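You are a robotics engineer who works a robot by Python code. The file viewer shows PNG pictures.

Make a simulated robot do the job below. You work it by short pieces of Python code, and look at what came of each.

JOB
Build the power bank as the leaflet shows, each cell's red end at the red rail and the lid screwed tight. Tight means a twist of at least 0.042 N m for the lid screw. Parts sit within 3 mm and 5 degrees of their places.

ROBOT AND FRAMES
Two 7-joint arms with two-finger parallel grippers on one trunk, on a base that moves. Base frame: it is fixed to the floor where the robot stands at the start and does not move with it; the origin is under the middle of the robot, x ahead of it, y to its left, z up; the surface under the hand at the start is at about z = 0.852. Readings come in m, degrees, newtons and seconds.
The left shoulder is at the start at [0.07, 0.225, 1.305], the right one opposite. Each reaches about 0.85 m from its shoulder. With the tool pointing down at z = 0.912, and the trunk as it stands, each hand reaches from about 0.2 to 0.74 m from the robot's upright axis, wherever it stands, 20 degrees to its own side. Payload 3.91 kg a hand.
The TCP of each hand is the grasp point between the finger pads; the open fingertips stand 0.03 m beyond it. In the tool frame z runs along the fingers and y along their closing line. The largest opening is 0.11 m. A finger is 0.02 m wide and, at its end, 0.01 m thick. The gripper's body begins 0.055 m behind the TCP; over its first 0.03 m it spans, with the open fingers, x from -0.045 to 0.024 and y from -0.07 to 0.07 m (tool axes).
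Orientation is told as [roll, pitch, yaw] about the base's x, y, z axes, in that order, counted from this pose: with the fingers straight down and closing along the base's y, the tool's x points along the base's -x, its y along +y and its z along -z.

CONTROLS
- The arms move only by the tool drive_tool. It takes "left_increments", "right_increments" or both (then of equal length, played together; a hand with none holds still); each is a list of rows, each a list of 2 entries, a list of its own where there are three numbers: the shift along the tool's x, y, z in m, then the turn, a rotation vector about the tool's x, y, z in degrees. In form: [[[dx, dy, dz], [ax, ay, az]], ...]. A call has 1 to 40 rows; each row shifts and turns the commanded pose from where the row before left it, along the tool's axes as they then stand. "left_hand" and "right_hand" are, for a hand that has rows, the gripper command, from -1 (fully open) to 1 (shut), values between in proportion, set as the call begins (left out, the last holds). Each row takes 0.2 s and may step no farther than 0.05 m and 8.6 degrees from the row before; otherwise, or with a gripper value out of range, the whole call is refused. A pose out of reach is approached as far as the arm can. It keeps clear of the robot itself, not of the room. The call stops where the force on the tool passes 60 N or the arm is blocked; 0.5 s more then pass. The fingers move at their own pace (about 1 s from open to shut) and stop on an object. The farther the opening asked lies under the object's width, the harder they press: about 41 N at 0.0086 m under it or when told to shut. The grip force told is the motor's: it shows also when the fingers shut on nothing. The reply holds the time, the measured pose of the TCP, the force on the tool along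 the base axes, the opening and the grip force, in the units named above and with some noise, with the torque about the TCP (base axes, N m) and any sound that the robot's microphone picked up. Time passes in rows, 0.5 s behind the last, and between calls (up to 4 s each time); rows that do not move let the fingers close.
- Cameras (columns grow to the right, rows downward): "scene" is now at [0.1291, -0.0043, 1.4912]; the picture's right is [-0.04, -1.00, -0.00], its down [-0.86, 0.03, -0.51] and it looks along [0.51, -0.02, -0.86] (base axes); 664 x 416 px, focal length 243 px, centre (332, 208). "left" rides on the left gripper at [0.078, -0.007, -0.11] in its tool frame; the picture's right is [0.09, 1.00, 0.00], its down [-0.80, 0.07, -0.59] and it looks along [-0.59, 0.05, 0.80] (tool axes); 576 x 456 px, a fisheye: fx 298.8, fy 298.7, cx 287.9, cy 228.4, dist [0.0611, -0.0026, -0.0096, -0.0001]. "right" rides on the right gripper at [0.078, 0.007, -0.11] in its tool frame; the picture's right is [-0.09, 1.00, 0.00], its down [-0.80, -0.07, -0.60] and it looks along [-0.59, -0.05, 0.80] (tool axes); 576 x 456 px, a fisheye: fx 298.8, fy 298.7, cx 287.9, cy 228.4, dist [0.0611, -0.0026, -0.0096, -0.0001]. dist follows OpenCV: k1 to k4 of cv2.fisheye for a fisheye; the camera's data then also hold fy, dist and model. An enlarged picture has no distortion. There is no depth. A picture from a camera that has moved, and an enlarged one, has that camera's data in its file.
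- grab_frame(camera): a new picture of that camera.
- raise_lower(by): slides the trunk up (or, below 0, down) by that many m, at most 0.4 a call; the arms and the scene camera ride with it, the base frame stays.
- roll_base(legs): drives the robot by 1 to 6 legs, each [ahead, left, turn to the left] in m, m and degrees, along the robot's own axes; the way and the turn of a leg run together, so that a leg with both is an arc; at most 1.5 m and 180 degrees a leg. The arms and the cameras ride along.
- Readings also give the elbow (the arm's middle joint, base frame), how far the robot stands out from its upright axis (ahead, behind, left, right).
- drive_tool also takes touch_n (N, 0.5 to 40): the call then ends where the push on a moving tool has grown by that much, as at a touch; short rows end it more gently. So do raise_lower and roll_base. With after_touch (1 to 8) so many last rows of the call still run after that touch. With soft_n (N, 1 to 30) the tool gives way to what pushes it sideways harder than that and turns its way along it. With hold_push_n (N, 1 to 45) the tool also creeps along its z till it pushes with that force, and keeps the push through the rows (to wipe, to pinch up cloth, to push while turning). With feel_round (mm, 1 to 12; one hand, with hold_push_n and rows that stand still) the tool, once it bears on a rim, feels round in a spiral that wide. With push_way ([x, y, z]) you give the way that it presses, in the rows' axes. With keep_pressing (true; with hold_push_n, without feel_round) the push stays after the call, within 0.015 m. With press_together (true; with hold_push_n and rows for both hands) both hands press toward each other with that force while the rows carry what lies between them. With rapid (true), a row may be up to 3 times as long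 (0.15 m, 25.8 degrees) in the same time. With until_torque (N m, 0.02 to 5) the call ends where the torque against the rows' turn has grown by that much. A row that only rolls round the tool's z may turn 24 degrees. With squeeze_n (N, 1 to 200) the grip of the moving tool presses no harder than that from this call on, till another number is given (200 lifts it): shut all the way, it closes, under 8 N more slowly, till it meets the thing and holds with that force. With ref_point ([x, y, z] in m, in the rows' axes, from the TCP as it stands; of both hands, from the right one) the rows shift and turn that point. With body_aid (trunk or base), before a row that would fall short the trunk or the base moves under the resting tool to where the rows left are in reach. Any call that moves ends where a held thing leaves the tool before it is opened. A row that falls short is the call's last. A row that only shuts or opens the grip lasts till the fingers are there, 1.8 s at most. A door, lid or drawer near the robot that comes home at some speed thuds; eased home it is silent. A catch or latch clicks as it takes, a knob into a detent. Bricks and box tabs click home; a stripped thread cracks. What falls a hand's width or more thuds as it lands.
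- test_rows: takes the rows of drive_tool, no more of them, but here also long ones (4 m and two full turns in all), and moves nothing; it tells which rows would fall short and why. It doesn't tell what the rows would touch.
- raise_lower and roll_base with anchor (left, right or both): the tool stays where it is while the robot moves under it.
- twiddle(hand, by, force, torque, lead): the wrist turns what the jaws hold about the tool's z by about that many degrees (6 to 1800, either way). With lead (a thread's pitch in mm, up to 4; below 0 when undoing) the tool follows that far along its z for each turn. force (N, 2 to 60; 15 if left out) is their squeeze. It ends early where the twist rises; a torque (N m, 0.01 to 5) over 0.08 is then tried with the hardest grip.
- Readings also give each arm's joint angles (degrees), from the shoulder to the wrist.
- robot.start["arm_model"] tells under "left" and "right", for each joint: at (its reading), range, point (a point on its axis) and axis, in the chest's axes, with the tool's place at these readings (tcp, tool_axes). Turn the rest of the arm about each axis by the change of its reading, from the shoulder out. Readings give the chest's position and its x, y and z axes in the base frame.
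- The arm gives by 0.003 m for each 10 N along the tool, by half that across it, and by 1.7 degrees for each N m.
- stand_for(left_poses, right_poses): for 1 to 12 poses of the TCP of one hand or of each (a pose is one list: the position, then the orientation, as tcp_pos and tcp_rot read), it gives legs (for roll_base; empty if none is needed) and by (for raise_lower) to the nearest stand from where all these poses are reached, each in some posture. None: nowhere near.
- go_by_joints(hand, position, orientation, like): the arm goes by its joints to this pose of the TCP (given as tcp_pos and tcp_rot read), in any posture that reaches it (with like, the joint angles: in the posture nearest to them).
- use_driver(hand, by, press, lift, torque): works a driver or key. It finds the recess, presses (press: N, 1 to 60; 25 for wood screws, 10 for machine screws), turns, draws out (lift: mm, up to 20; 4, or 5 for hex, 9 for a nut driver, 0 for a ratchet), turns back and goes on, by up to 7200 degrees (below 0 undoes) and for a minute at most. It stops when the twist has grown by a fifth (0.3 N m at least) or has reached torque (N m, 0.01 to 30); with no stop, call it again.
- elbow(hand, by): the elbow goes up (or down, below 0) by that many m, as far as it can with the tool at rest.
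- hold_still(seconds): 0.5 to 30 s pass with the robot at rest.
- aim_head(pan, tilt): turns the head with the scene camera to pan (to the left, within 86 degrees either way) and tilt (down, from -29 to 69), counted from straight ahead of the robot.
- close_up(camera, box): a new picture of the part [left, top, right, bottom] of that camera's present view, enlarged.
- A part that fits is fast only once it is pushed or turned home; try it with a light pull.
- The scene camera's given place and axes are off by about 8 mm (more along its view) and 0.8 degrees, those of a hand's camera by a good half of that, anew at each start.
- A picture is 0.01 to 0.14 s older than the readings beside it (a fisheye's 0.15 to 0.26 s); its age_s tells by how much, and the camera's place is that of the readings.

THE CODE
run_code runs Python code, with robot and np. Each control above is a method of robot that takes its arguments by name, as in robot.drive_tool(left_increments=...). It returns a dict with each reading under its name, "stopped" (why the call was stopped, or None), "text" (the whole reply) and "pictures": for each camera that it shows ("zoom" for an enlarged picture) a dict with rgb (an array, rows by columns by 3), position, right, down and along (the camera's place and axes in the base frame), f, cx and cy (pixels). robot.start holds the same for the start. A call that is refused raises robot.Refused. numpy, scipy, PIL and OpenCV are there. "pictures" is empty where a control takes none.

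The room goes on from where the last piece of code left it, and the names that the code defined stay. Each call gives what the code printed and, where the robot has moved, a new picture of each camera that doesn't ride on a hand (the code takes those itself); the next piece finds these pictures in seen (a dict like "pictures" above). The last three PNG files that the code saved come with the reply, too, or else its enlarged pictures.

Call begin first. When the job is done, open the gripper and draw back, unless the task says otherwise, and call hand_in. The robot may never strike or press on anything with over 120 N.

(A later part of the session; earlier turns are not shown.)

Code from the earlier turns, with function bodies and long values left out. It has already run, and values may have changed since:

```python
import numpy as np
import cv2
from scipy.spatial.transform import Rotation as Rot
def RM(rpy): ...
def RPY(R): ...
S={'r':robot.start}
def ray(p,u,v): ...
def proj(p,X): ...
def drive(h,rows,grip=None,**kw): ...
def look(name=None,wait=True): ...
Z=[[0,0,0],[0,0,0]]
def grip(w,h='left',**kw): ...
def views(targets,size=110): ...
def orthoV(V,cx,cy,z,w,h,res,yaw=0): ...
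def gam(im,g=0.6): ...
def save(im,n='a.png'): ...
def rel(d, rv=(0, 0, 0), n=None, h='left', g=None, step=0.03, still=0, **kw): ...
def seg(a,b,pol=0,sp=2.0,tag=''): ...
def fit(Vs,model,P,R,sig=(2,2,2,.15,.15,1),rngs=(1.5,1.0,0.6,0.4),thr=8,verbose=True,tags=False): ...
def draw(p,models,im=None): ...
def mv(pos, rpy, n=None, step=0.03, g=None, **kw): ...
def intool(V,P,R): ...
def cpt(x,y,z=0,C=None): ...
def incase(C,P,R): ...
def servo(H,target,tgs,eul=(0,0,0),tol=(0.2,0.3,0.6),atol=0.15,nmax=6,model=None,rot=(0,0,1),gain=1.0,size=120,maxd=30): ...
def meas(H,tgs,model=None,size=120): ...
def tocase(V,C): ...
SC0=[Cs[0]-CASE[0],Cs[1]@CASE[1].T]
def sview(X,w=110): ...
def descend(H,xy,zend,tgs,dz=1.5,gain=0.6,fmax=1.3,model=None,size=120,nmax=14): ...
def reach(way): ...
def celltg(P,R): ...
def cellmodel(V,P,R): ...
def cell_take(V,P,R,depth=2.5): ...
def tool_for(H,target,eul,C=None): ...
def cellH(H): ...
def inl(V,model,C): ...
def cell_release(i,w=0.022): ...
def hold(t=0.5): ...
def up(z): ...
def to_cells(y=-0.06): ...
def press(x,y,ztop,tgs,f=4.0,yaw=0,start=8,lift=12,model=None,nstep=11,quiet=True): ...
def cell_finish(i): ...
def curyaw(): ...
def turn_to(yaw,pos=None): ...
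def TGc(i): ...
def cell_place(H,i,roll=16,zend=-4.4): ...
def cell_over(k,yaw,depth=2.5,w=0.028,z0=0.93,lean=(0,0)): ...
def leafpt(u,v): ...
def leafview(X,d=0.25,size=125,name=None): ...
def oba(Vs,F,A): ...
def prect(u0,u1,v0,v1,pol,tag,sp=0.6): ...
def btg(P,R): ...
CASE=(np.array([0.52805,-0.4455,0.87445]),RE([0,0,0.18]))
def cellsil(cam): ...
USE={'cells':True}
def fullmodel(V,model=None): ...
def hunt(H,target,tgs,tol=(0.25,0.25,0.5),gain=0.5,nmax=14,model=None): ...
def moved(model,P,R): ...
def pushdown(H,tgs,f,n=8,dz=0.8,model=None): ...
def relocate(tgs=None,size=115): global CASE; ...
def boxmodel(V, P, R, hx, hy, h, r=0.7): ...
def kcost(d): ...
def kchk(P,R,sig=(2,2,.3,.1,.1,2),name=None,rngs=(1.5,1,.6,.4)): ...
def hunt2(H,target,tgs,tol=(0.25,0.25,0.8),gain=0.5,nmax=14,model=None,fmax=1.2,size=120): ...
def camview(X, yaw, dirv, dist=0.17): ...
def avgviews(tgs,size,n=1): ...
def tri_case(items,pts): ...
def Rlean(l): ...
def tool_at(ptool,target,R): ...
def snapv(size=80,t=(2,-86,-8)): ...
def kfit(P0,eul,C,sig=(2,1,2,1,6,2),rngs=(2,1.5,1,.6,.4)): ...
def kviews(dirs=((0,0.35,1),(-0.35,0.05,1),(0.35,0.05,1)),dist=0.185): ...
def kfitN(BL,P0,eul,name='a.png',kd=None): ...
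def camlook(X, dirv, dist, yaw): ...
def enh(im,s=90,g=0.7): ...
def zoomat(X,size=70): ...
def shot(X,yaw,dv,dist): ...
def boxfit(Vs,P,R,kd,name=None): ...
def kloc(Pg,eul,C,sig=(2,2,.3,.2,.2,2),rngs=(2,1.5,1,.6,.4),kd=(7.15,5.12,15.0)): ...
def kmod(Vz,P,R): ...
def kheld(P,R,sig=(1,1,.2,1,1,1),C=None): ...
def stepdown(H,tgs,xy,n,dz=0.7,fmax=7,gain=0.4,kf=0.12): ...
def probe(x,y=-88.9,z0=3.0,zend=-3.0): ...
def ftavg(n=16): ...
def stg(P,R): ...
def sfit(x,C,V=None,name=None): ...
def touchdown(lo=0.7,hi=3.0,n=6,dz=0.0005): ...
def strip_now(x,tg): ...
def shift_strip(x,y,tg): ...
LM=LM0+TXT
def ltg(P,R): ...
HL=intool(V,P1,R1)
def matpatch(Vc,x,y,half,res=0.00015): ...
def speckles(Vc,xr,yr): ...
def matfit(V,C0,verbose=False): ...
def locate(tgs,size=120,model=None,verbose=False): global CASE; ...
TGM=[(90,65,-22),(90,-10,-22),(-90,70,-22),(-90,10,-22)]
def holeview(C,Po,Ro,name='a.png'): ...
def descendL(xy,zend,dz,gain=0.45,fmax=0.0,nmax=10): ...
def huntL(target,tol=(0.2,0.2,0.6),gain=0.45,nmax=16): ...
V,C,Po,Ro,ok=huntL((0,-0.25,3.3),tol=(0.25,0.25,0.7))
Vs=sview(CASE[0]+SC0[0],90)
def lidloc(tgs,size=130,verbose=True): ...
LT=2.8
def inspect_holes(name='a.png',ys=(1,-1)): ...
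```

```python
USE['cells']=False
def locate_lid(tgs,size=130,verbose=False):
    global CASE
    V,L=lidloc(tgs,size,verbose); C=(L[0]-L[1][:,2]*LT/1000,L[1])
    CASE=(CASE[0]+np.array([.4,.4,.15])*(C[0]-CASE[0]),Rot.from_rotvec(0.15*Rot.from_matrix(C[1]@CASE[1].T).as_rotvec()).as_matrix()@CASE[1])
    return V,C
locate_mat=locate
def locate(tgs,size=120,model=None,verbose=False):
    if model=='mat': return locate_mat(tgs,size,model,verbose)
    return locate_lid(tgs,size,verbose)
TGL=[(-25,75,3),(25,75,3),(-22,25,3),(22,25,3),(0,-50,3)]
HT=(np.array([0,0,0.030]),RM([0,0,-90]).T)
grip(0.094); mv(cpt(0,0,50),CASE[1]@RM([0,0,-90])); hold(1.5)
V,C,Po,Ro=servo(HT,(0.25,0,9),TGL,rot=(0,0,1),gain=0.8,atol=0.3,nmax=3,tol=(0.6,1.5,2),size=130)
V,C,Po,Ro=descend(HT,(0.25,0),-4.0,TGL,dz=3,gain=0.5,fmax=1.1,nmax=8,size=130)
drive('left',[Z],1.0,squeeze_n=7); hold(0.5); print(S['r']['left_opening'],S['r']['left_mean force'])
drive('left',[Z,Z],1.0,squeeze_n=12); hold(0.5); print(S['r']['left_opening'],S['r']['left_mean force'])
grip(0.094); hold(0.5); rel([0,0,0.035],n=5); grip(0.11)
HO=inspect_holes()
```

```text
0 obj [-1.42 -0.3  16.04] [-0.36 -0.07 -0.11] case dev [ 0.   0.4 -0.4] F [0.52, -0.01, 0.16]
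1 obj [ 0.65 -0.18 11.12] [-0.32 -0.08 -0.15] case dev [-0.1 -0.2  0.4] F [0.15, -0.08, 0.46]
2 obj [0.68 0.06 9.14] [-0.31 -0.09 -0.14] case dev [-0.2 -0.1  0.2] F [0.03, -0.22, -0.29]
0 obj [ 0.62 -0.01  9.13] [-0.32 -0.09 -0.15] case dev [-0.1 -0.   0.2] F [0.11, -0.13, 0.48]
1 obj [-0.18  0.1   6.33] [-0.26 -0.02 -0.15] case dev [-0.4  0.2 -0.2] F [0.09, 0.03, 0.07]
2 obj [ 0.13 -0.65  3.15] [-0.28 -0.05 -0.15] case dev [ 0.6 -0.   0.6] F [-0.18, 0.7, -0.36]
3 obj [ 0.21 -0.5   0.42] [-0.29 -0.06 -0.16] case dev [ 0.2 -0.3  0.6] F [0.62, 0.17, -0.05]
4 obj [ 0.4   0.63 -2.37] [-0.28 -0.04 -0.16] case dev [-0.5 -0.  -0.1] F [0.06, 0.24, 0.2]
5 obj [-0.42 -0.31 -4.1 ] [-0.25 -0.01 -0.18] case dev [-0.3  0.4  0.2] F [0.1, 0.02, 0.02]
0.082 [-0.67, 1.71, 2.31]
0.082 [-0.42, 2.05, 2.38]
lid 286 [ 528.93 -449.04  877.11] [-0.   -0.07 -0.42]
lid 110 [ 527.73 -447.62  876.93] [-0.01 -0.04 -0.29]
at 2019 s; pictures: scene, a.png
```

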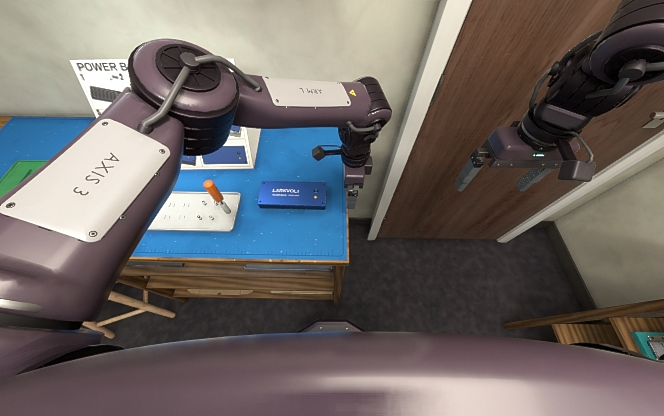

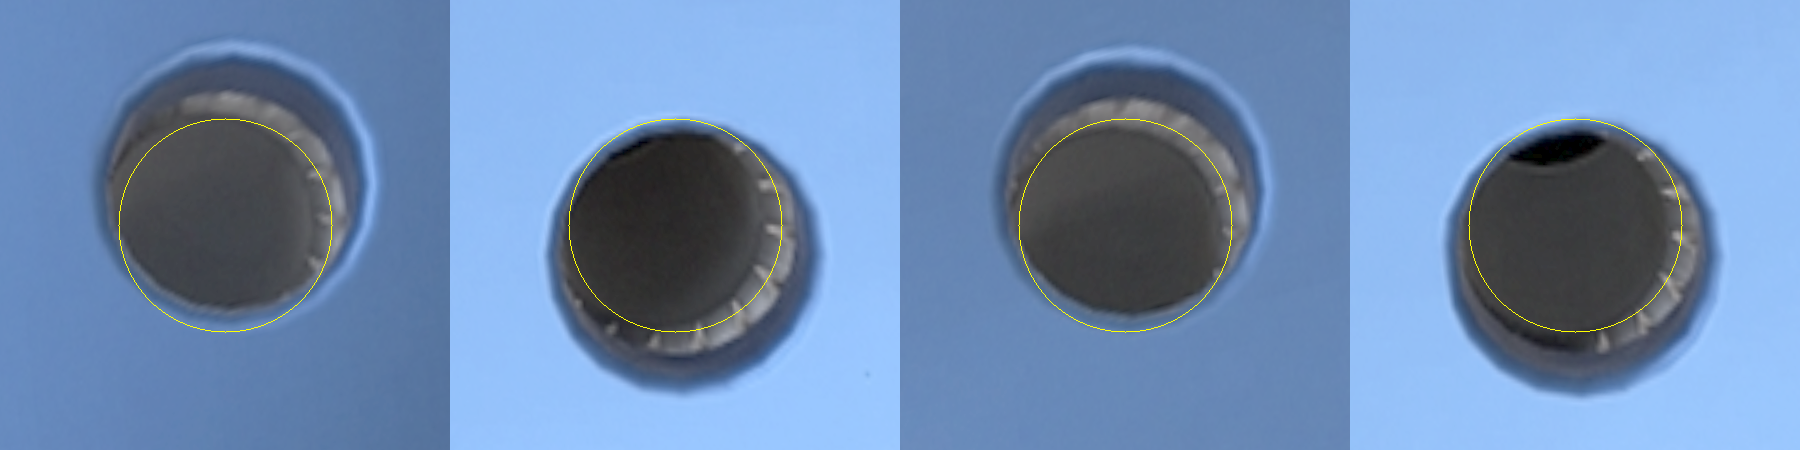

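```python
grip(0.04); TGR=[(-25,-80,3),(25,-80,3),(-22,-35,3),(22,-35,3)]
mv(cpt(0,-111,50),CASE[1]@RM([0,0,-90])); hold(1.0)
V,C,Po,Ro=servo(HT,(0,-111,9),TGR,rot=(0,0,1),gain=0.8,atol=0.3,nmax=2,tol=(2,0.8,2),size=130)
V,C,Po,Ro=descend(HT,(0,-110.5),-4.0,TGR,dz=4,gain=0.5,fmax=1.1,nmax=8,size=130)
for i in range(9):
    rel(C[1]@np.array([0,0.0007,0]),n=2); V,C,Po,Ro=meas(HT,TGR,size=130)
    if S['r']['left_mean force'][1]<-2.4: break
rel(C[1]@np.array([0,-0.004,0]),n=2); rel([0,0,0.035],n=5); grip(0.11)
HO=inspect_holes()
```

```text
0 obj [   0.05 -111.63   22.08] [-0.34 -0.42 -0.25] case dev [0.4 0.1 0.2] F [0.14, 0.21, -0.4]
1 obj [   1.83 -110.44   11.25] [-0.12  0.07  0.24] case dev [-0.4  0.5 -0.4] F [0.17, 0.26, -0.06]
2 obj [   0.17 -111.61    9.42] [-0.16  0.06  0.28] case dev [ 0.1  0.4 -0.4] F [-0.57, 0.14, -0.02]
0 obj [   0.19 -111.6     9.5 ] [-0.15  0.06  0.25] case dev [-0.1  0.3 -0.4] F [0.31, 0.04, -0.64]
1 obj [  -0.57 -110.24    6.08] [-0.12  0.06  0.25] case dev [ 0.2 -0.3  0. ] F [-0.14, -0.22, 0.1]
2 obj [  -1.43 -110.39    1.9 ] [-0.07  0.14  0.23] case dev [-0.   0.1 -0. ] F [-0.15, 0.2, 0.22]
3 obj [  -0.97 -111.34   -1.41] [-0.09  0.05  0.25] case dev [-0.2 -0.1  0.2] F [-0.22, -0.23, 0.39]
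4 obj [  -0.55 -111.48   -4.87] [-0.11  0.14  0.17] case dev [-0.3  0.2 -0.6] F [-0.12, 0.09, -0.03]
0 obj [  -0.2  -110.47   -4.74] [-0.13  0.1   0.22] case dev [ 0.1 -0.2 -0.2] F [0.49, -0.08, -0.05]
0 obj [   0.02 -109.54   -5.49] [-0.07  0.08  0.22] case dev [-0.6 -0.4  0.4] F [-0.22, 0.15, -0.06]
0 obj [  -0.03 -109.65   -5.03] [-0.05  0.1   0.24] case dev [ 0.  -0.3  0.5] F [-0.11, -0.01, -0.09]
0 obj [  -0.56 -108.84   -4.78] [-0.07  0.08  0.22] case dev [ 0.2  0.4 -0.1] F [-0.07, -0.09, -0.42]
0 obj [  -0.66 -108.85   -4.82] [-0.06  0.08  0.19] case dev [ 0.1  0.2 -0.1] F [0.13, -0.2, 0.12]
0 obj [   0.68 -107.82   -4.48] [-0.11  0.09  0.22] case dev [ 0.2  0.  -0.1] F [-0.25, 0.0, 0.08]
0 obj [   0.77 -107.75   -5.23] [-0.05  0.06 -0.34] case dev [0.1 0.1 0.3] F [-0.02, 0.09, 0.11]
0 obj [   0.18 -107.64   -4.66] [-0.05  0.08 -0.33] case dev [0.3 0.1 0.7] F [0.02, 0.53, -0.3]
0 obj [  -0.4  -107.72   -4.99] [-0.17 -0.01 -0.25] case dev [ 0.1  0.4 -0.2] F [0.35, -1.56, -0.86]
lid 275 [ 529.01 -449.56  877.49] [-0.07 -0.15 -0.35]
lid 104 [ 528.37 -445.71  877.12] [-0.08 -0.13 -0.39]
at 2058 s; pictures: scene, a.png
```

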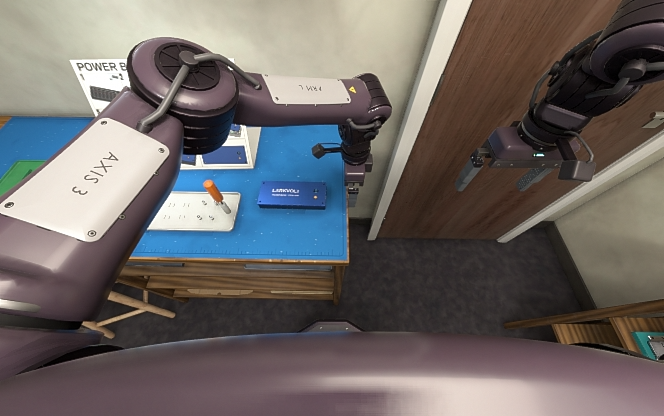

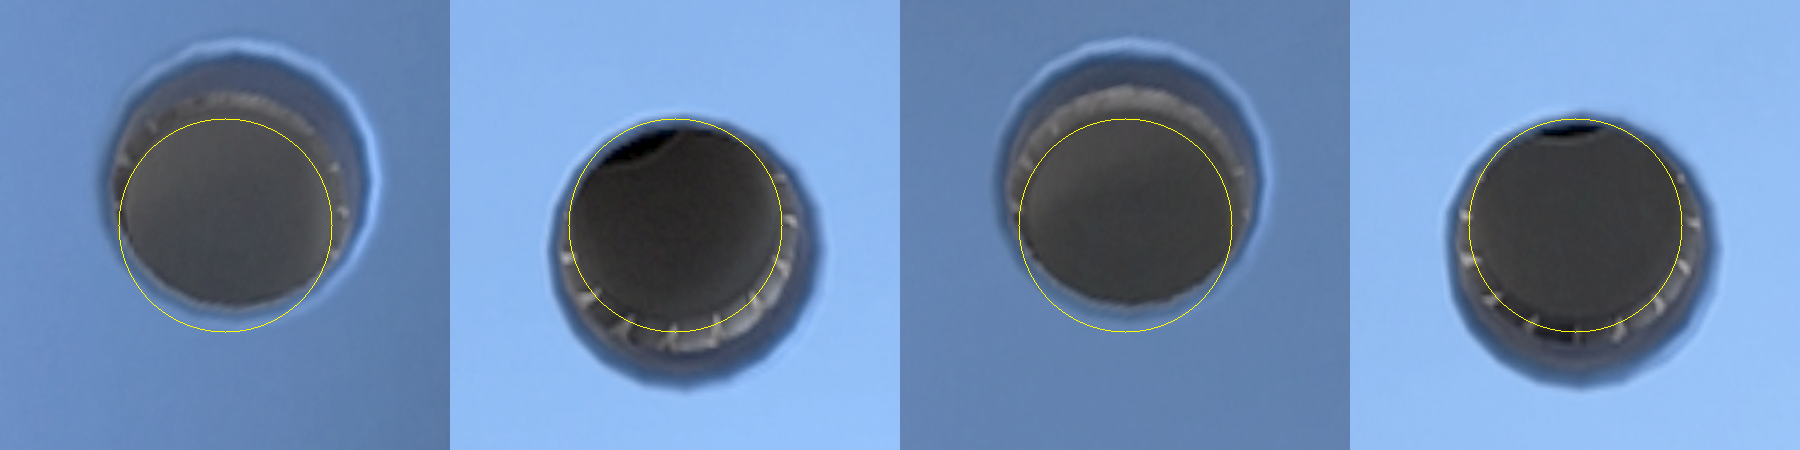

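```python
mv(cpt(0,-50,150),CASE[1]@RM([0,0,-90])); mv([0.50,-0.40,1.10],[0,0,-90]); mv([0.47,-0.14,1.10],[0,0,-90]); mv([0.475,-0.14,0.99],[0,0,-90]); hold(1.0)
V=views([[0.47,-0.205,0.865],[0.47,-0.27,0.88]],110); save(V[0]['rgb'],'a.png'); save(np.hstack([V[1]['rgb'],V[2]['rgb']]),'b.png')
Vs=sview(np.array([0.47,-0.25,0.92])+SC0[0],110); save(Vs[0]['rgb'],'c.png')
```

```text
at 2067 s; pictures: scene, a.png, b.png, c.png
```

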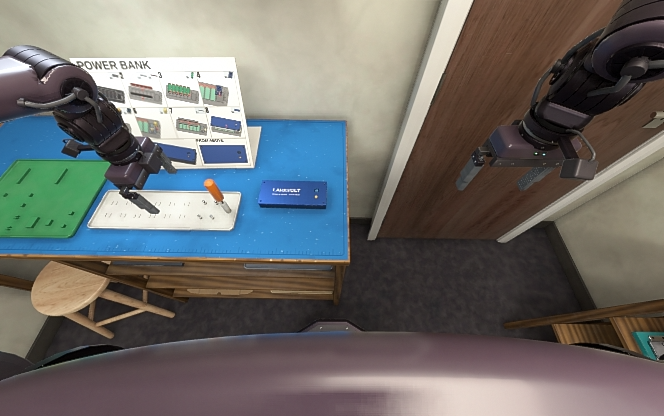

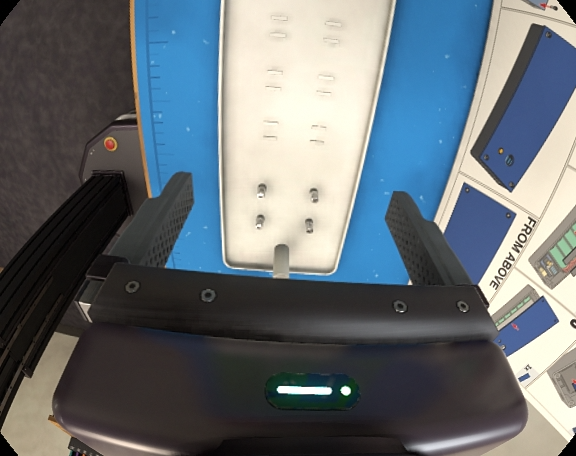

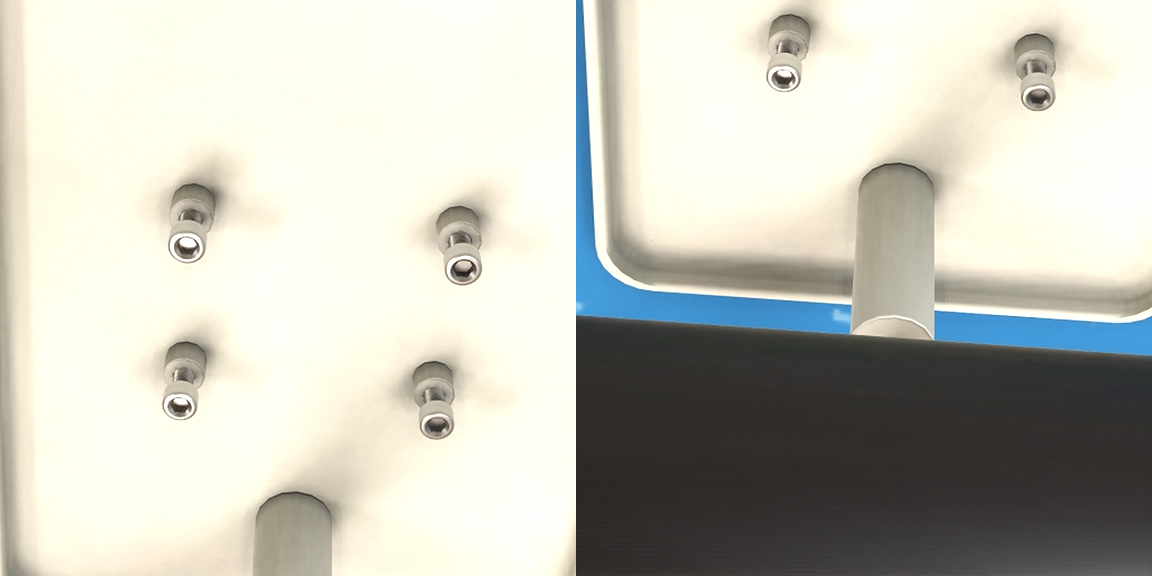

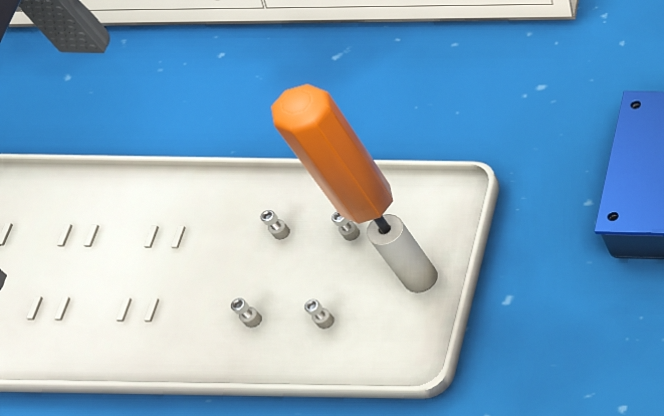

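```python
VW=[]
for pos in ([0.41,-0.15,0.95],[0.53,-0.15,0.95],[0.47,-0.09,0.95]):
    mv(pos,[0,0,-90]); hold(1.0); VW.append(views([[0.45,-0.19,0.868],[0.49,-0.19,0.868],[0.45,-0.222,0.868],[0.49,-0.222,0.868]],96))
A=(0.47,-0.21,0.872,0.08,0.08,0.00013)
save(np.hstack([orthoV(V,*A) for V in VW]),'a.png')
mv([0.47,-0.12,1.12],[0,0,-90]); VD=[]
for pos in ([0.38,-0.19,1.12],[0.55,-0.19,1.12],[0.47,-0.27,1.12]):
    mv(pos,[0,0,-90]); hold(1.0); VD.append(views([[0.47,-0.27,0.99],[0.47,-0.27,0.90]],110))
save(np.vstack([np.hstack([V[1]['rgb'] for V in VD]),np.hstack([V[2]['rgb'] for V in VD])]),'b.png')
```

```text
>> left hand out of reach, approached as far as the arm can: row 3 (row 3: joint 3, 5 at its end (1 is at the shoulder); short by 0.024 m and 0.0 degrees)
at 2087 s; pictures: scene, a.png, b.png
```

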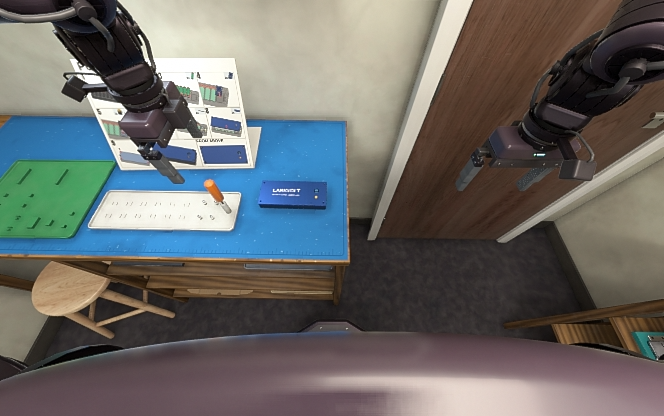

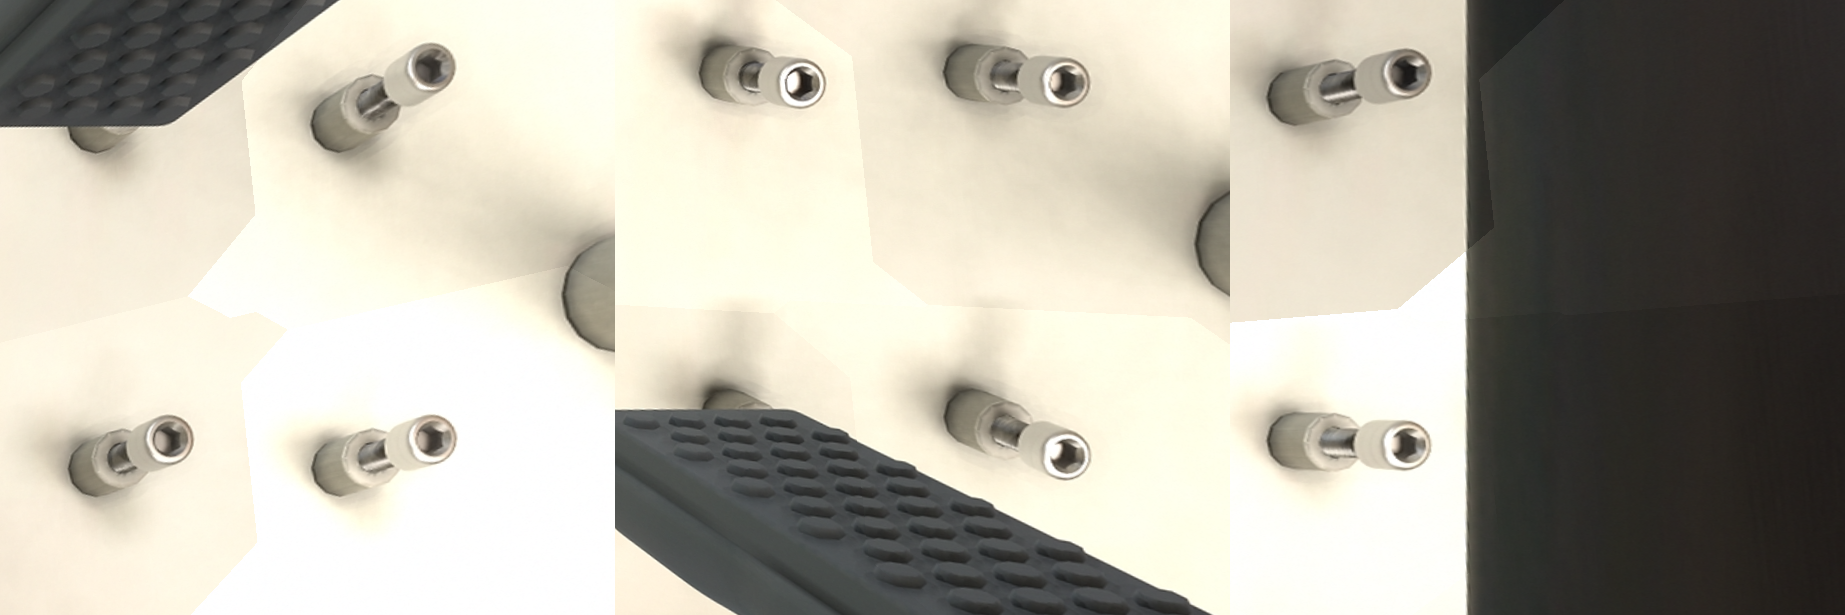

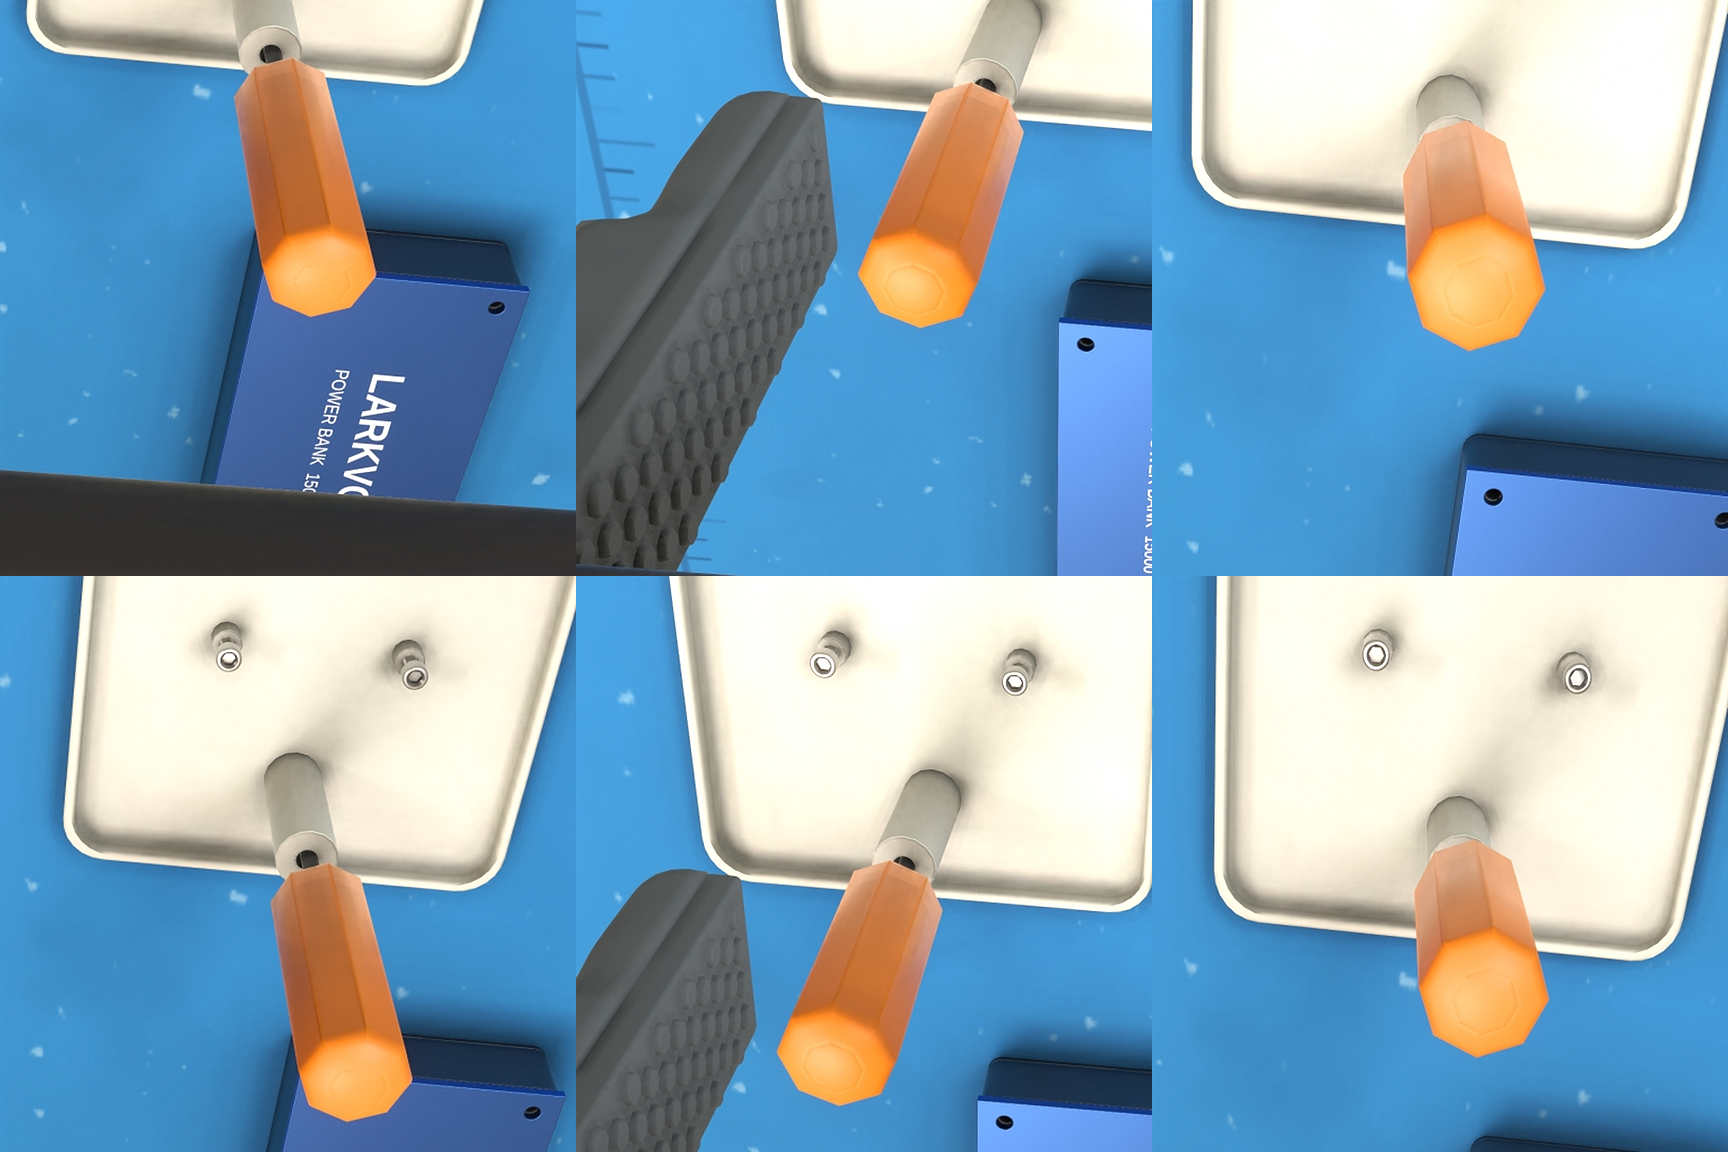

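```python
F={'NL':[(168,438),None,(177,444)],'NR':[(431,439),(450,455),None],'FR':[(430,67),(450,82),None],'FL':[None,(185,83),(177,73)],
'sNL':[(120,458),None,(104,442)],'sNR':[(369,460),(388,431),None],'sFR':[(369,104),(387,75),None],'sFL':[None,(136,76),(103,90)]}
XS,VWb=oba(VW,F,A)
I3=(np.zeros(3),np.eye(3))
D=tri_case([(V[1],I3) for V in VD],{'top':[(322,281),(340,287),(327,288)],'v1':[(376,273),(405,277),(394,289)],'v2':[(311,317),(345,328),(317,351)],'v3':[(262,266),(283,274),(255,275)],'hb1':[(295,59),(403,82),(316,121)]})
D2=tri_case([(V[2],I3) for V in VD],{'hole':[(307,283),(328,287),None],'NR':[(229,84),(246,88),(223,78)],'FR':[(415,101),(438,106),(425,103)]})
ims=[gam(orthoV(VWb[1],*XS['FR'],0.028,0.014,0.00004),1.5),gam(orthoV(VWb[2],*XS['NL'],0.028,0.014,0.00004),1.5)]
ims=[gam(orthoV(VWb[1],XS['FR'][0],XS['FR'][1]+0.006,XS['FR'][2],0.028,0.014,0.00003),1.5),gam(orthoV(VWb[2],XS['NL'][0],XS['NL'][1]+0.008,XS['NL'][2],0.028,0.014,0.00003),1.5)]
save(np.hstack(ims),'a.png'); print([(V[0]['position']*1000).round(1) for V in VWb]); print(S['r']['left_joint angles'], robot.start['arm_model']['left'])
```

```text
NL [ 452.22 -190.73  874.88] 0.02
NR [ 452.11 -224.51  874.83] 0.03
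FR [ 499.75 -224.28  875.05] 0.03
FL [ 499.66 -190.39  875.24] 0.03
sNL [ 452.08 -190.53  865.09] 0.01
sNR [ 451.9  -224.44  864.72] 0.05
sFR [ 499.78 -224.07  865.12] 0.01
sFL [ 499.61 -190.53  864.94] 0.02
top [ 477.28 -265.16  993.79] [0.35, 0.35, 0.65]
v1 [ 489.28 -265.59  988.48] [0.62, 0.56, 0.61]
v2 [ 477.25 -276.83  991.46] [0.52, 0.24, 0.71]
v3 [ 465.13 -265.33  990.37] [0.39, 0.41, 0.79]
hb1 [ 476.96 -254.11  921.97] [0.79, 0.78, 1.22]
hole [ 475.32 -264.29  902.51] [0.49, 0.49]
NR [ 450.77 -225.98  873.  ] [0.52, 0.43, 0.69]
FR [ 498.83 -226.23  871.65] [0.53, 0.31, 0.63]
[array([ 402.4,  -68.1, 1067.2]), array([ 517.3,  -67. , 1065.7]), array([ 459.4,   -5. , 1062.5])]
[135.0, 50.0, -134.7, 105.1, -75.4, 24.1, 46.3] {'at': [126.45, 23.47, -112.97, 89.37, -83.73, 32.93, 150.93], 'range': [[-66.0, 170.0], [-23.0, 147.0], [-147.0, 147.0], [2.0, 144.0], [-84.0, 84.0], [-115.0, 115.0], [-172.0, 172.0]], 'point': [[0.0648, 0.1562, 0.0003], [0.0648, 0.2262, 0.0003], [0.131, 0.2621, 0.0495], [0.2961, 0.3289, 0.1626], [0.4632, 0.0976, 0.1488], [0.4993, 0.1174, 0.0861], [0.4997, 0.1173, 0.0311]], 'axis': [[0.0, -1.0, 0.0009], [-0.5973, 0.0007, 0.802], [-0.7356, -0.3988, -0.5475], [0.4253, 0.3572, -0.8316], [-0.7298, -0.4081, -0.5485], [-0.4856, 0.8742, -0.0042], [-0.0071, 0.0009, 1.0]], 'slides': [False, False, False, False, False, False, False], 'tcp': [0.5007, 0.1172, -0.1039], 'tool_axes': [[-1.0, 0.0002, -0.0071], [0.0002, 1.0, -0.0009], [0.0071, -0.0009, -1.0]]}
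at 2087 s; pictures: a.png
```

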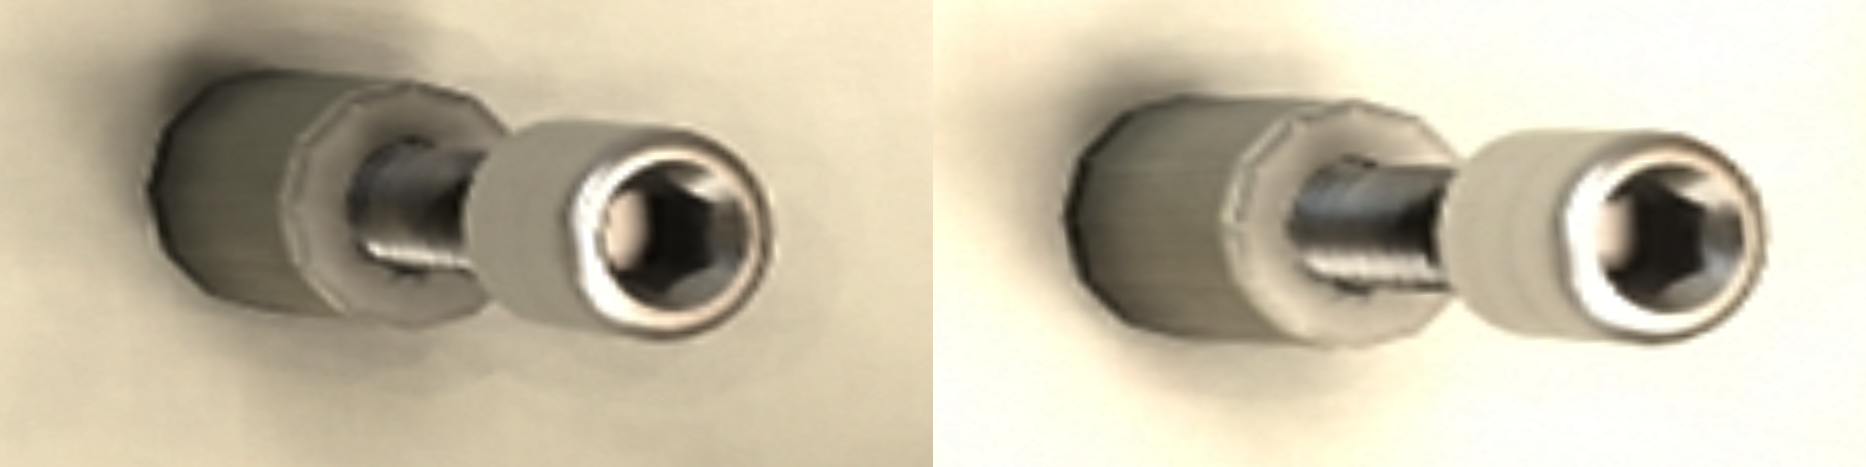

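```python
def headmodel(V,P,R,r=3.2,h=3.55,tag='',sides=True):
    o=R.T@(V[0]['position']-P)*1000; a=np.arctan2(o[1],o[0]); m=[]
    for t in np.radians(np.arange(-80,81,10)):
        for ang,z,rr,tg in ((a+np.pi+t,-0.35,r-0.05,'top'),(a+t*0.6,-h,r,'base')):
            if tg=='base' and abs(t)<0.9 and False: continue
            if tg=='top' or sides: m.append((np.array([rr*np.cos(ang),rr*np.sin(ang),z])/1000,np.array([-np.sin(ang),np.cos(ang),0]),0,tg+tag))
    if sides:
        for s in (1,-1):
            q=r*np.array([np.cos(a+s*np.pi/2),np.sin(a+s*np.pi/2)]); m+=seg([*q,-0.6],[*q,-h+0.3],0,0.3,'side'+tag)
    return m
def sfit1(P,R=np.eye(3),sig=(2,2,.01,.01,.01,.01),rngs=(1.5,1,.6,.4,.3),V=None,size=96,**kw):
    V=views([P],size) if V is None else V
    for rg in (rngs[:2],rngs[2:]):
        m=headmodel(V,P,R,**kw); P1,R1=fit([V],m,P,R,sig=sig,rngs=rg,verbose=False,thr=6); P=P1
    z=max(V[1:],key=lambda q:-np.linalg.norm(proj(q,P)[0]-288)); u,v=np.clip(proj(z,P)[0].astype(int),80,495)
    im=draw(z,[(m[::2],P,R1)]); return V,P,cv2.resize(np.hstack([z['rgb'][v-80:v+80,u-80:u+80],im[v-80:v+80,u-80:u+80]]),None,fx=2.5,fy=2.5,interpolation=cv2.INTER_CUBIC)
SCR={k:np.r_[XS[k][:2]+[0,-0.001],0.873] for k in ('NL','FL','NR','FR')}
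mv([0.47,-0.16,1.10],[0,0,-90]); drive('left',[Z],1.0,squeeze_n=10)
mv([SCR['FL'][0],SCR['FL'][1]+0.003,0.96],[0,0,-90]); mv([SCR['FL'][0],SCR['FL'][1]+0.003,0.913],[0,0,-90],step=0.01)
r=rel([0,0,-0.016],n=20,touch_n=1.2); print('touch',touchdown(0.8,2.5)); p=look(); ZH=(p['P']+p['Rt']@[0,0,0.03])[2]; print(p['P'],ZH)
V=views([SCR['NL'],SCR['FR'],SCR['NR']],96); ims=[]; VT=V
for k in ('NL','NR'):
    V,P,im=sfit1(np.r_[SCR[k][:2],ZH],V=VT,rngs=(2.5,1.5,1,.6,.4)); print(k,(P*1000).round(2)); SCR[k]=P; ims.append(im)
save(np.hstack(ims),'a.png'); save(VT[0]['rgb'],'b.png'); rel([0,0,0.012],n=3)
```

```text
STOPPED: stopped in row 19 (left hand): the force on the tool changed by as much as was asked; the commanded pose now lies on the row's line, as far along as the tool got
touch 1.71
[ 0.4989 -0.1886  0.9024] 0.8723961033190963
NL [ 451.08 -190.41  872.4 ]
NR [ 450.14 -226.74  872.4 ]
at 2107 s; pictures: scene, a.png, b.png
```

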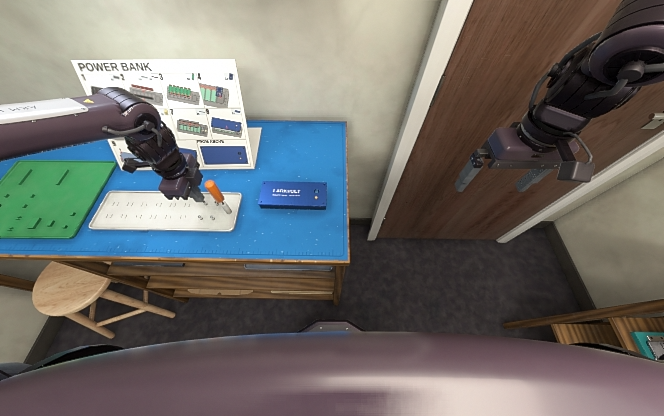

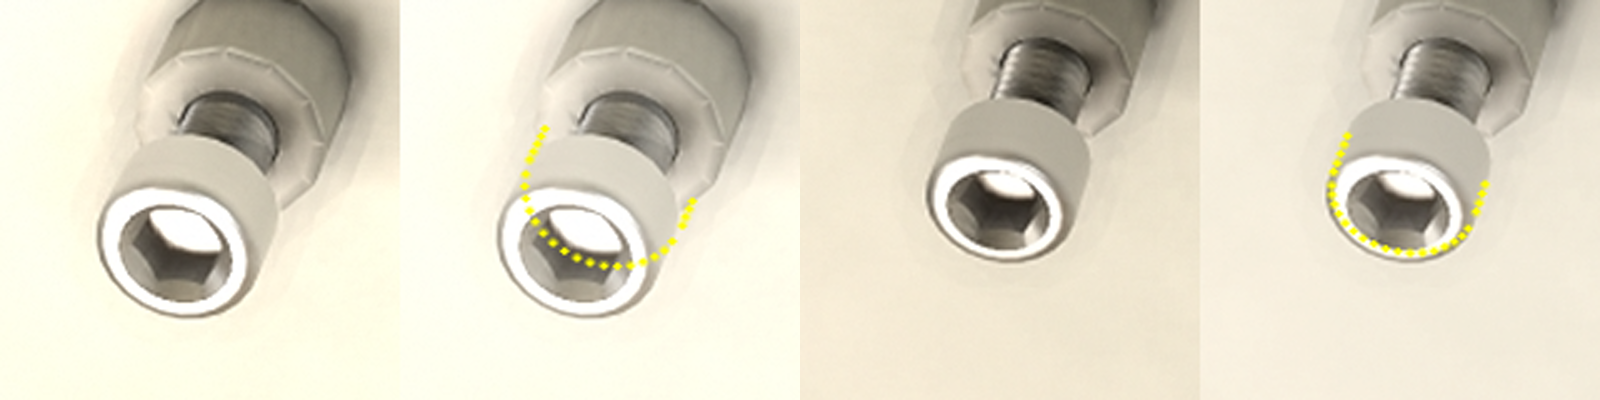

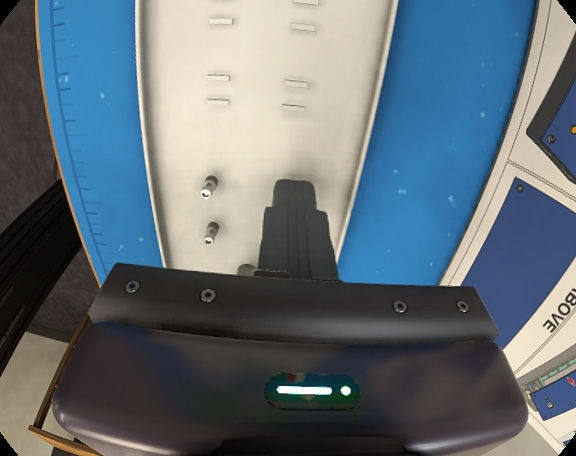

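```python
def ringfind(V,P,R=np.eye(3),rad=((2.27,1.0),(3.12,0.7)),search=3.0,res=0.00004,show_=True):
    Vl=tocase(V,(P,R)); half=(search+4.2)/1000; n=int(round(half/res)); im=orthoV(Vl[1:],0,0,0,(2*n+1)*res,(2*n+1)*res,res)
    g=cv2.GaussianBlur(im.astype(np.float32).mean(2),(0,0),1.5); gx=cv2.Sobel(g,cv2.CV_32F,1,0)/8; gy=cv2.Sobel(g,cv2.CV_32F,0,1)/8
    k=int(round(search/1000/res)); sc=np.zeros((2*k+1,2*k+1),np.float32)
    for r,w in rad:
        for t in np.radians(np.arange(0,360,6)):
            G=np.abs(gx*np.cos(t)+gy*np.sin(t)); du,dv=r/1000/res*np.cos(t),r/1000/res*np.sin(t)
            sc+=w*np.sqrt(cv2.getRectSubPix(G.astype(np.float32),(2*k+1,2*k+1),(n+du,n+dv)))
    sc=cv2.GaussianBlur(sc,(0,0),1.2); v,u=np.unravel_index(sc.argmax(),sc.shape); d=np.array([-(v-k)*res,-(u-k)*res,0])
    c=(n+u-k,n+v-k); im2=im.copy()
    for r,w in rad:
        for t in np.radians(np.arange(0,360,15)): cv2.circle(im2,(int(round(c[0]+r/1000/res*np.cos(t))),int(round(c[1]+r/1000/res*np.sin(t)))),1,(255,0,0),-1)
    m=min(c[0],c[1],2*n-c[0],2*n-c[1],105); crop_=cv2.resize(im2[c[1]-m:c[1]+m,c[0]-m:c[0]+m],(420,420),interpolation=cv2.INTER_CUBIC)
    return P+R@d,crop_,float(sc.max()/np.percentile(sc,90))
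ims=[]
for k in ('NL','NR'):
    P,im,q=ringfind(VT,np.r_[SCR[k][:2],ZH]); print(k,(P*1000).round(2),q); SCR[k]=P; ims.append(im)
grip(0.02); V=views([SCR['FL']],96)
P,im,q=ringfind(V,np.r_[SCR['FL'][:2],ZH]); print('FL',(P*1000).round(2),q); SCR['FL']=P; ims.append(im)
save(np.hstack(ims),'a.png'); save(V[1]['rgb'],'b.png')
```

```text
NL [ 449.88 -192.93  872.4 ] 2.226058006286621
NR [ 449.98 -227.18  872.4 ] 1.8978211879730225
FL [ 499.82 -192.15  872.4 ] 2.0201804637908936
at 2109 s; pictures: scene, a.png, b.png
```

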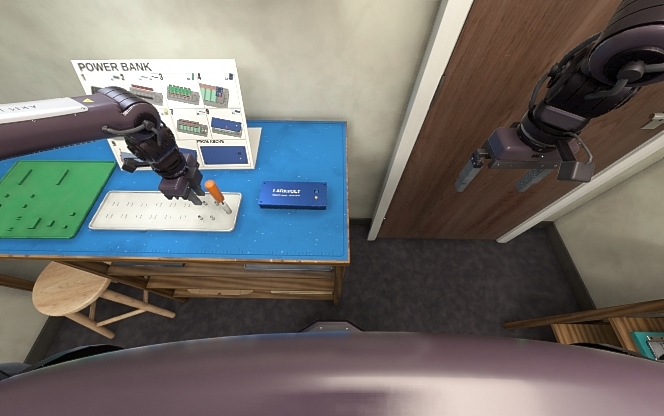

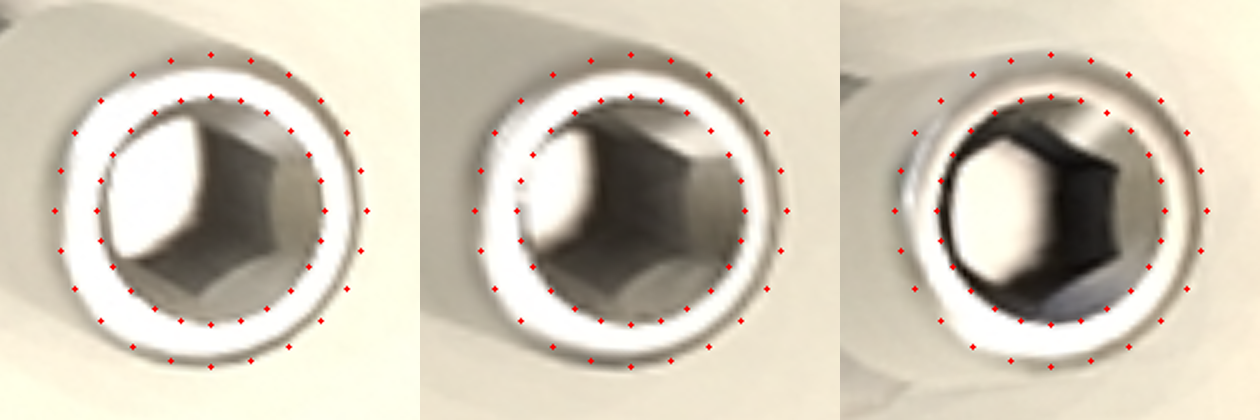

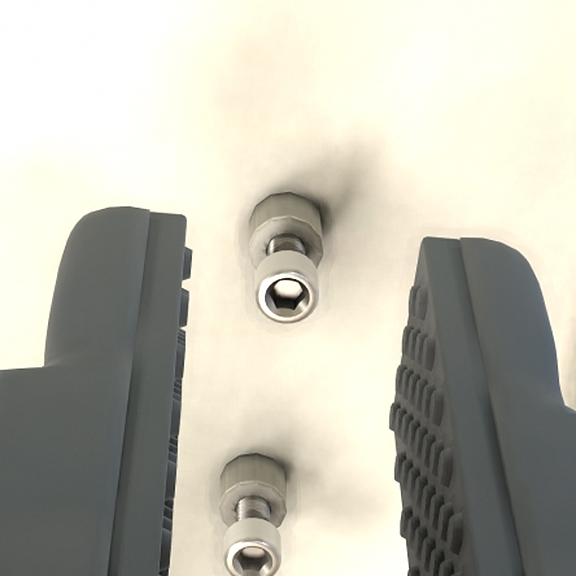

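```python
def go_screw(k,want,tol=(0.3,0.35,0.6),gain=0.55,nmax=10,search=2.5):
    # want: head's top centre in the tool frame (mm)
    for i in range(nmax+1):
        V=views([SCR[k]],96); P,im,q=ringfind(V,np.r_[SCR[k][:2],ZH],search=search); a=V[0]['Rt'].T@(P-V[0]['P'])*1000; d=a-np.array(want)
        print(i,'head in tool',a.round(2),'q',round(q,2),S['r']['left_mean force'],RPY(V[0]['Rt']).round(1)); SCR[k]=SCR[k]+0.5*(P-SCR[k])
        if np.all(abs(d)<tol) or i==nmax or np.linalg.norm(S['r']['left_mean force'])>1.6: break
        g=np.where(abs(d)>2.5,(abs(d)-0.7)/np.maximum(abs(d),1e-6),gain)
        rel(V[0]['Rt']@(d*g)/1000,step=0.004)
    return V,P,im
grip(0.016); V,P,im=go_screw('FL',(0,0,35),tol=(0.6,0.6,1.5),nmax=3)
V,P,im=go_screw('FL',(0,0,25.8))
drive('left',[Z],1.0,squeeze_n=6); hold(0.5); print(S['r']['left_opening'],S['r']['left_mean force'])
drive('left',[Z,Z],1.0,squeeze_n=18); hold(0.5); print(S['r']['left_opening'],S['r']['left_mean force'])
Va=views([P],96); Pa,ima,q=ringfind(Va,P,search=1.0); HW=intool(Va,Pa,np.eye(3)); print('in tool',HW[0]*1000)
rel([0,0,0.003],n=4); hold(0.5); print(S['r']['left_mean force']); rel([0,0,0.007],n=5); hold(0.5); print(S['r']['left_mean force']); rel([0,0,0.02],n=3)
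p=look(); Vb=views([p['P']+p['Rt']@np.array([0,0,0.033])],60)
save(np.hstack([Va[1]['rgb'],Vb[1]['rgb']]),'a.png')
```

```text
0 head in tool [-4.71 -0.05 41.12] q 1.83 [-0.31, -0.08, -0.35] [  0.1  -0.  -89.6]
1 head in tool [ 0.18  0.61 34.5 ] q 1.75 [0.41, 0.39, -0.18] [  0.4  -0.1 -89.6]
2 head in tool [-0.48 -0.41 34.06] q 1.74 [0.05, 0.07, 0.14] [  0.3  -0.1 -89.6]
0 head in tool [-0.17 -0.67 33.22] q 1.76 [-0.05, -0.12, -0.11] [  0.1  -0.  -89.6]
1 head in tool [-1.19  0.46 28.9 ] q 1.69 [0.13, -0.02, 0.48] [  0.2  -0.1 -89.6]
2 head in tool [ 0.03  1.35 25.77] q 1.67 [-0.05, -0.08, -0.02] [ -0.   -0.1 -89.6]
3 head in tool [ 0.44 -0.49 26.47] q 1.66 [0.1, -0.01, 0.47] [  0.2  -0.1 -89.6]
4 head in tool [-0.08 -0.01 25.51] q 1.65 [-0.38, -0.15, 0.06] [  0.   -0.3 -89.6]
0.0063 [-0.11, 0.08, -0.16]
0.0059 [0.06, -0.07, -0.31]
in tool [-0.3786 -0.0036 25.7233]
[0.02, -0.18, -0.26]
[0.42, 0.04, -0.1]
at 2130 s; pictures: scene, a.png
```

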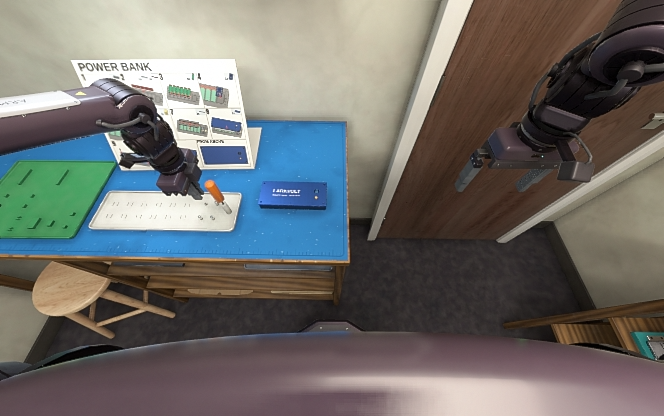

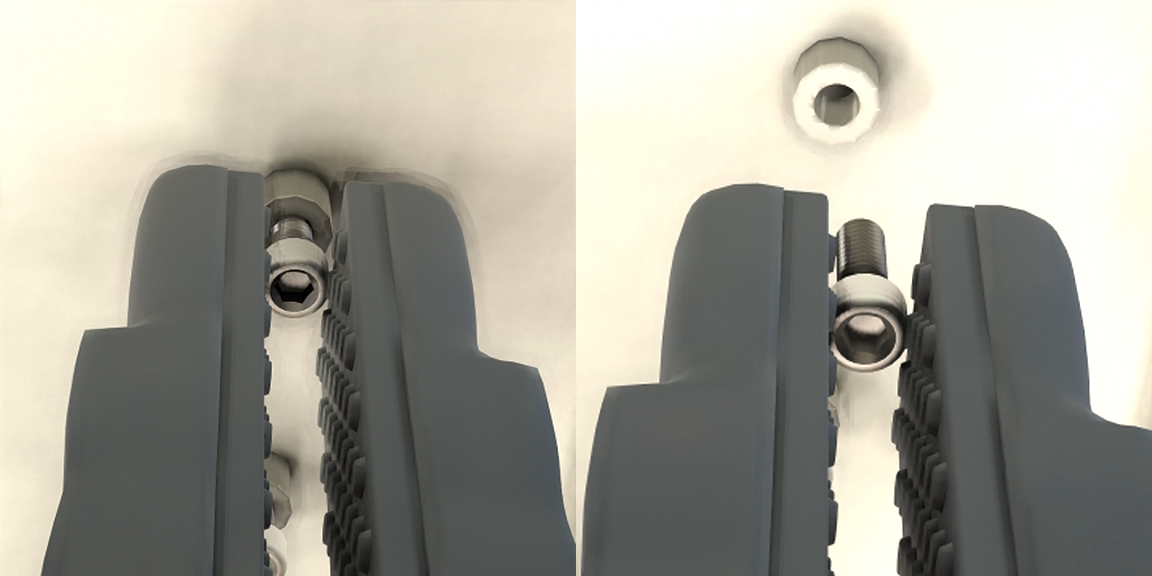

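```python
def toolray(V,z,u,v):
    o,d=ray(z,u,v); p=V[0]; return p['Rt'].T@(o-p['P'])*1000,p['Rt'].T@d
o,d=toolray(Vb,Vb[1],285,219)
for r_ in (1.5,1.9): t=(HW[0][0]*1000+r_-o[0])/d[0]; print(r_,(o+t*d).round(2))
for u in (262,311): o,d=toolray(Vb,Vb[1],u,255); t=(36-o[2])/d[2]; print((o+t*d).round(2))
Ph=Vb[0]['P']+Vb[0]['Rt']@HW[0]; Pb,imb,q=ringfind(Vb,Ph,search=1.0); print(intool(Vb,Pb,np.eye(3))[0]*1000)
def to_lid(hx,hy,z=60):
    p=look(wait=False); mv([p['P'][0],p['P'][1]+0.02,1.085],p['Rt'],step=0.025); X=cpt(hx,hy,z)
    mv([X[0],min(X[1],-0.36),1.085],[0,0,-90],step=0.03); mv(X,CASE[1]@RM([0,0,-90]),step=0.02); hold(0.7)
to_lid(32.7,90.25,62)
V,C=locate([(25,80,3),(-25,80,3),(0,40,3),(25,35,3)],120,verbose=True); save(V[0]['rgb'],'a.png')
```

```text
1.5 [ 1.12 -0.22 42.07]
1.9 [ 1.52 -0.28 41.29]
[ 0.91 -2.1  36.  ]
[ 1.31  1.74 36.  ]
[-0.3788  0.0364 25.7236]
lid 167 [ 529.22 -449.95  877.16] [-0.16 -0.15 -0.31]
at 2137 s; pictures: scene, a.png
```

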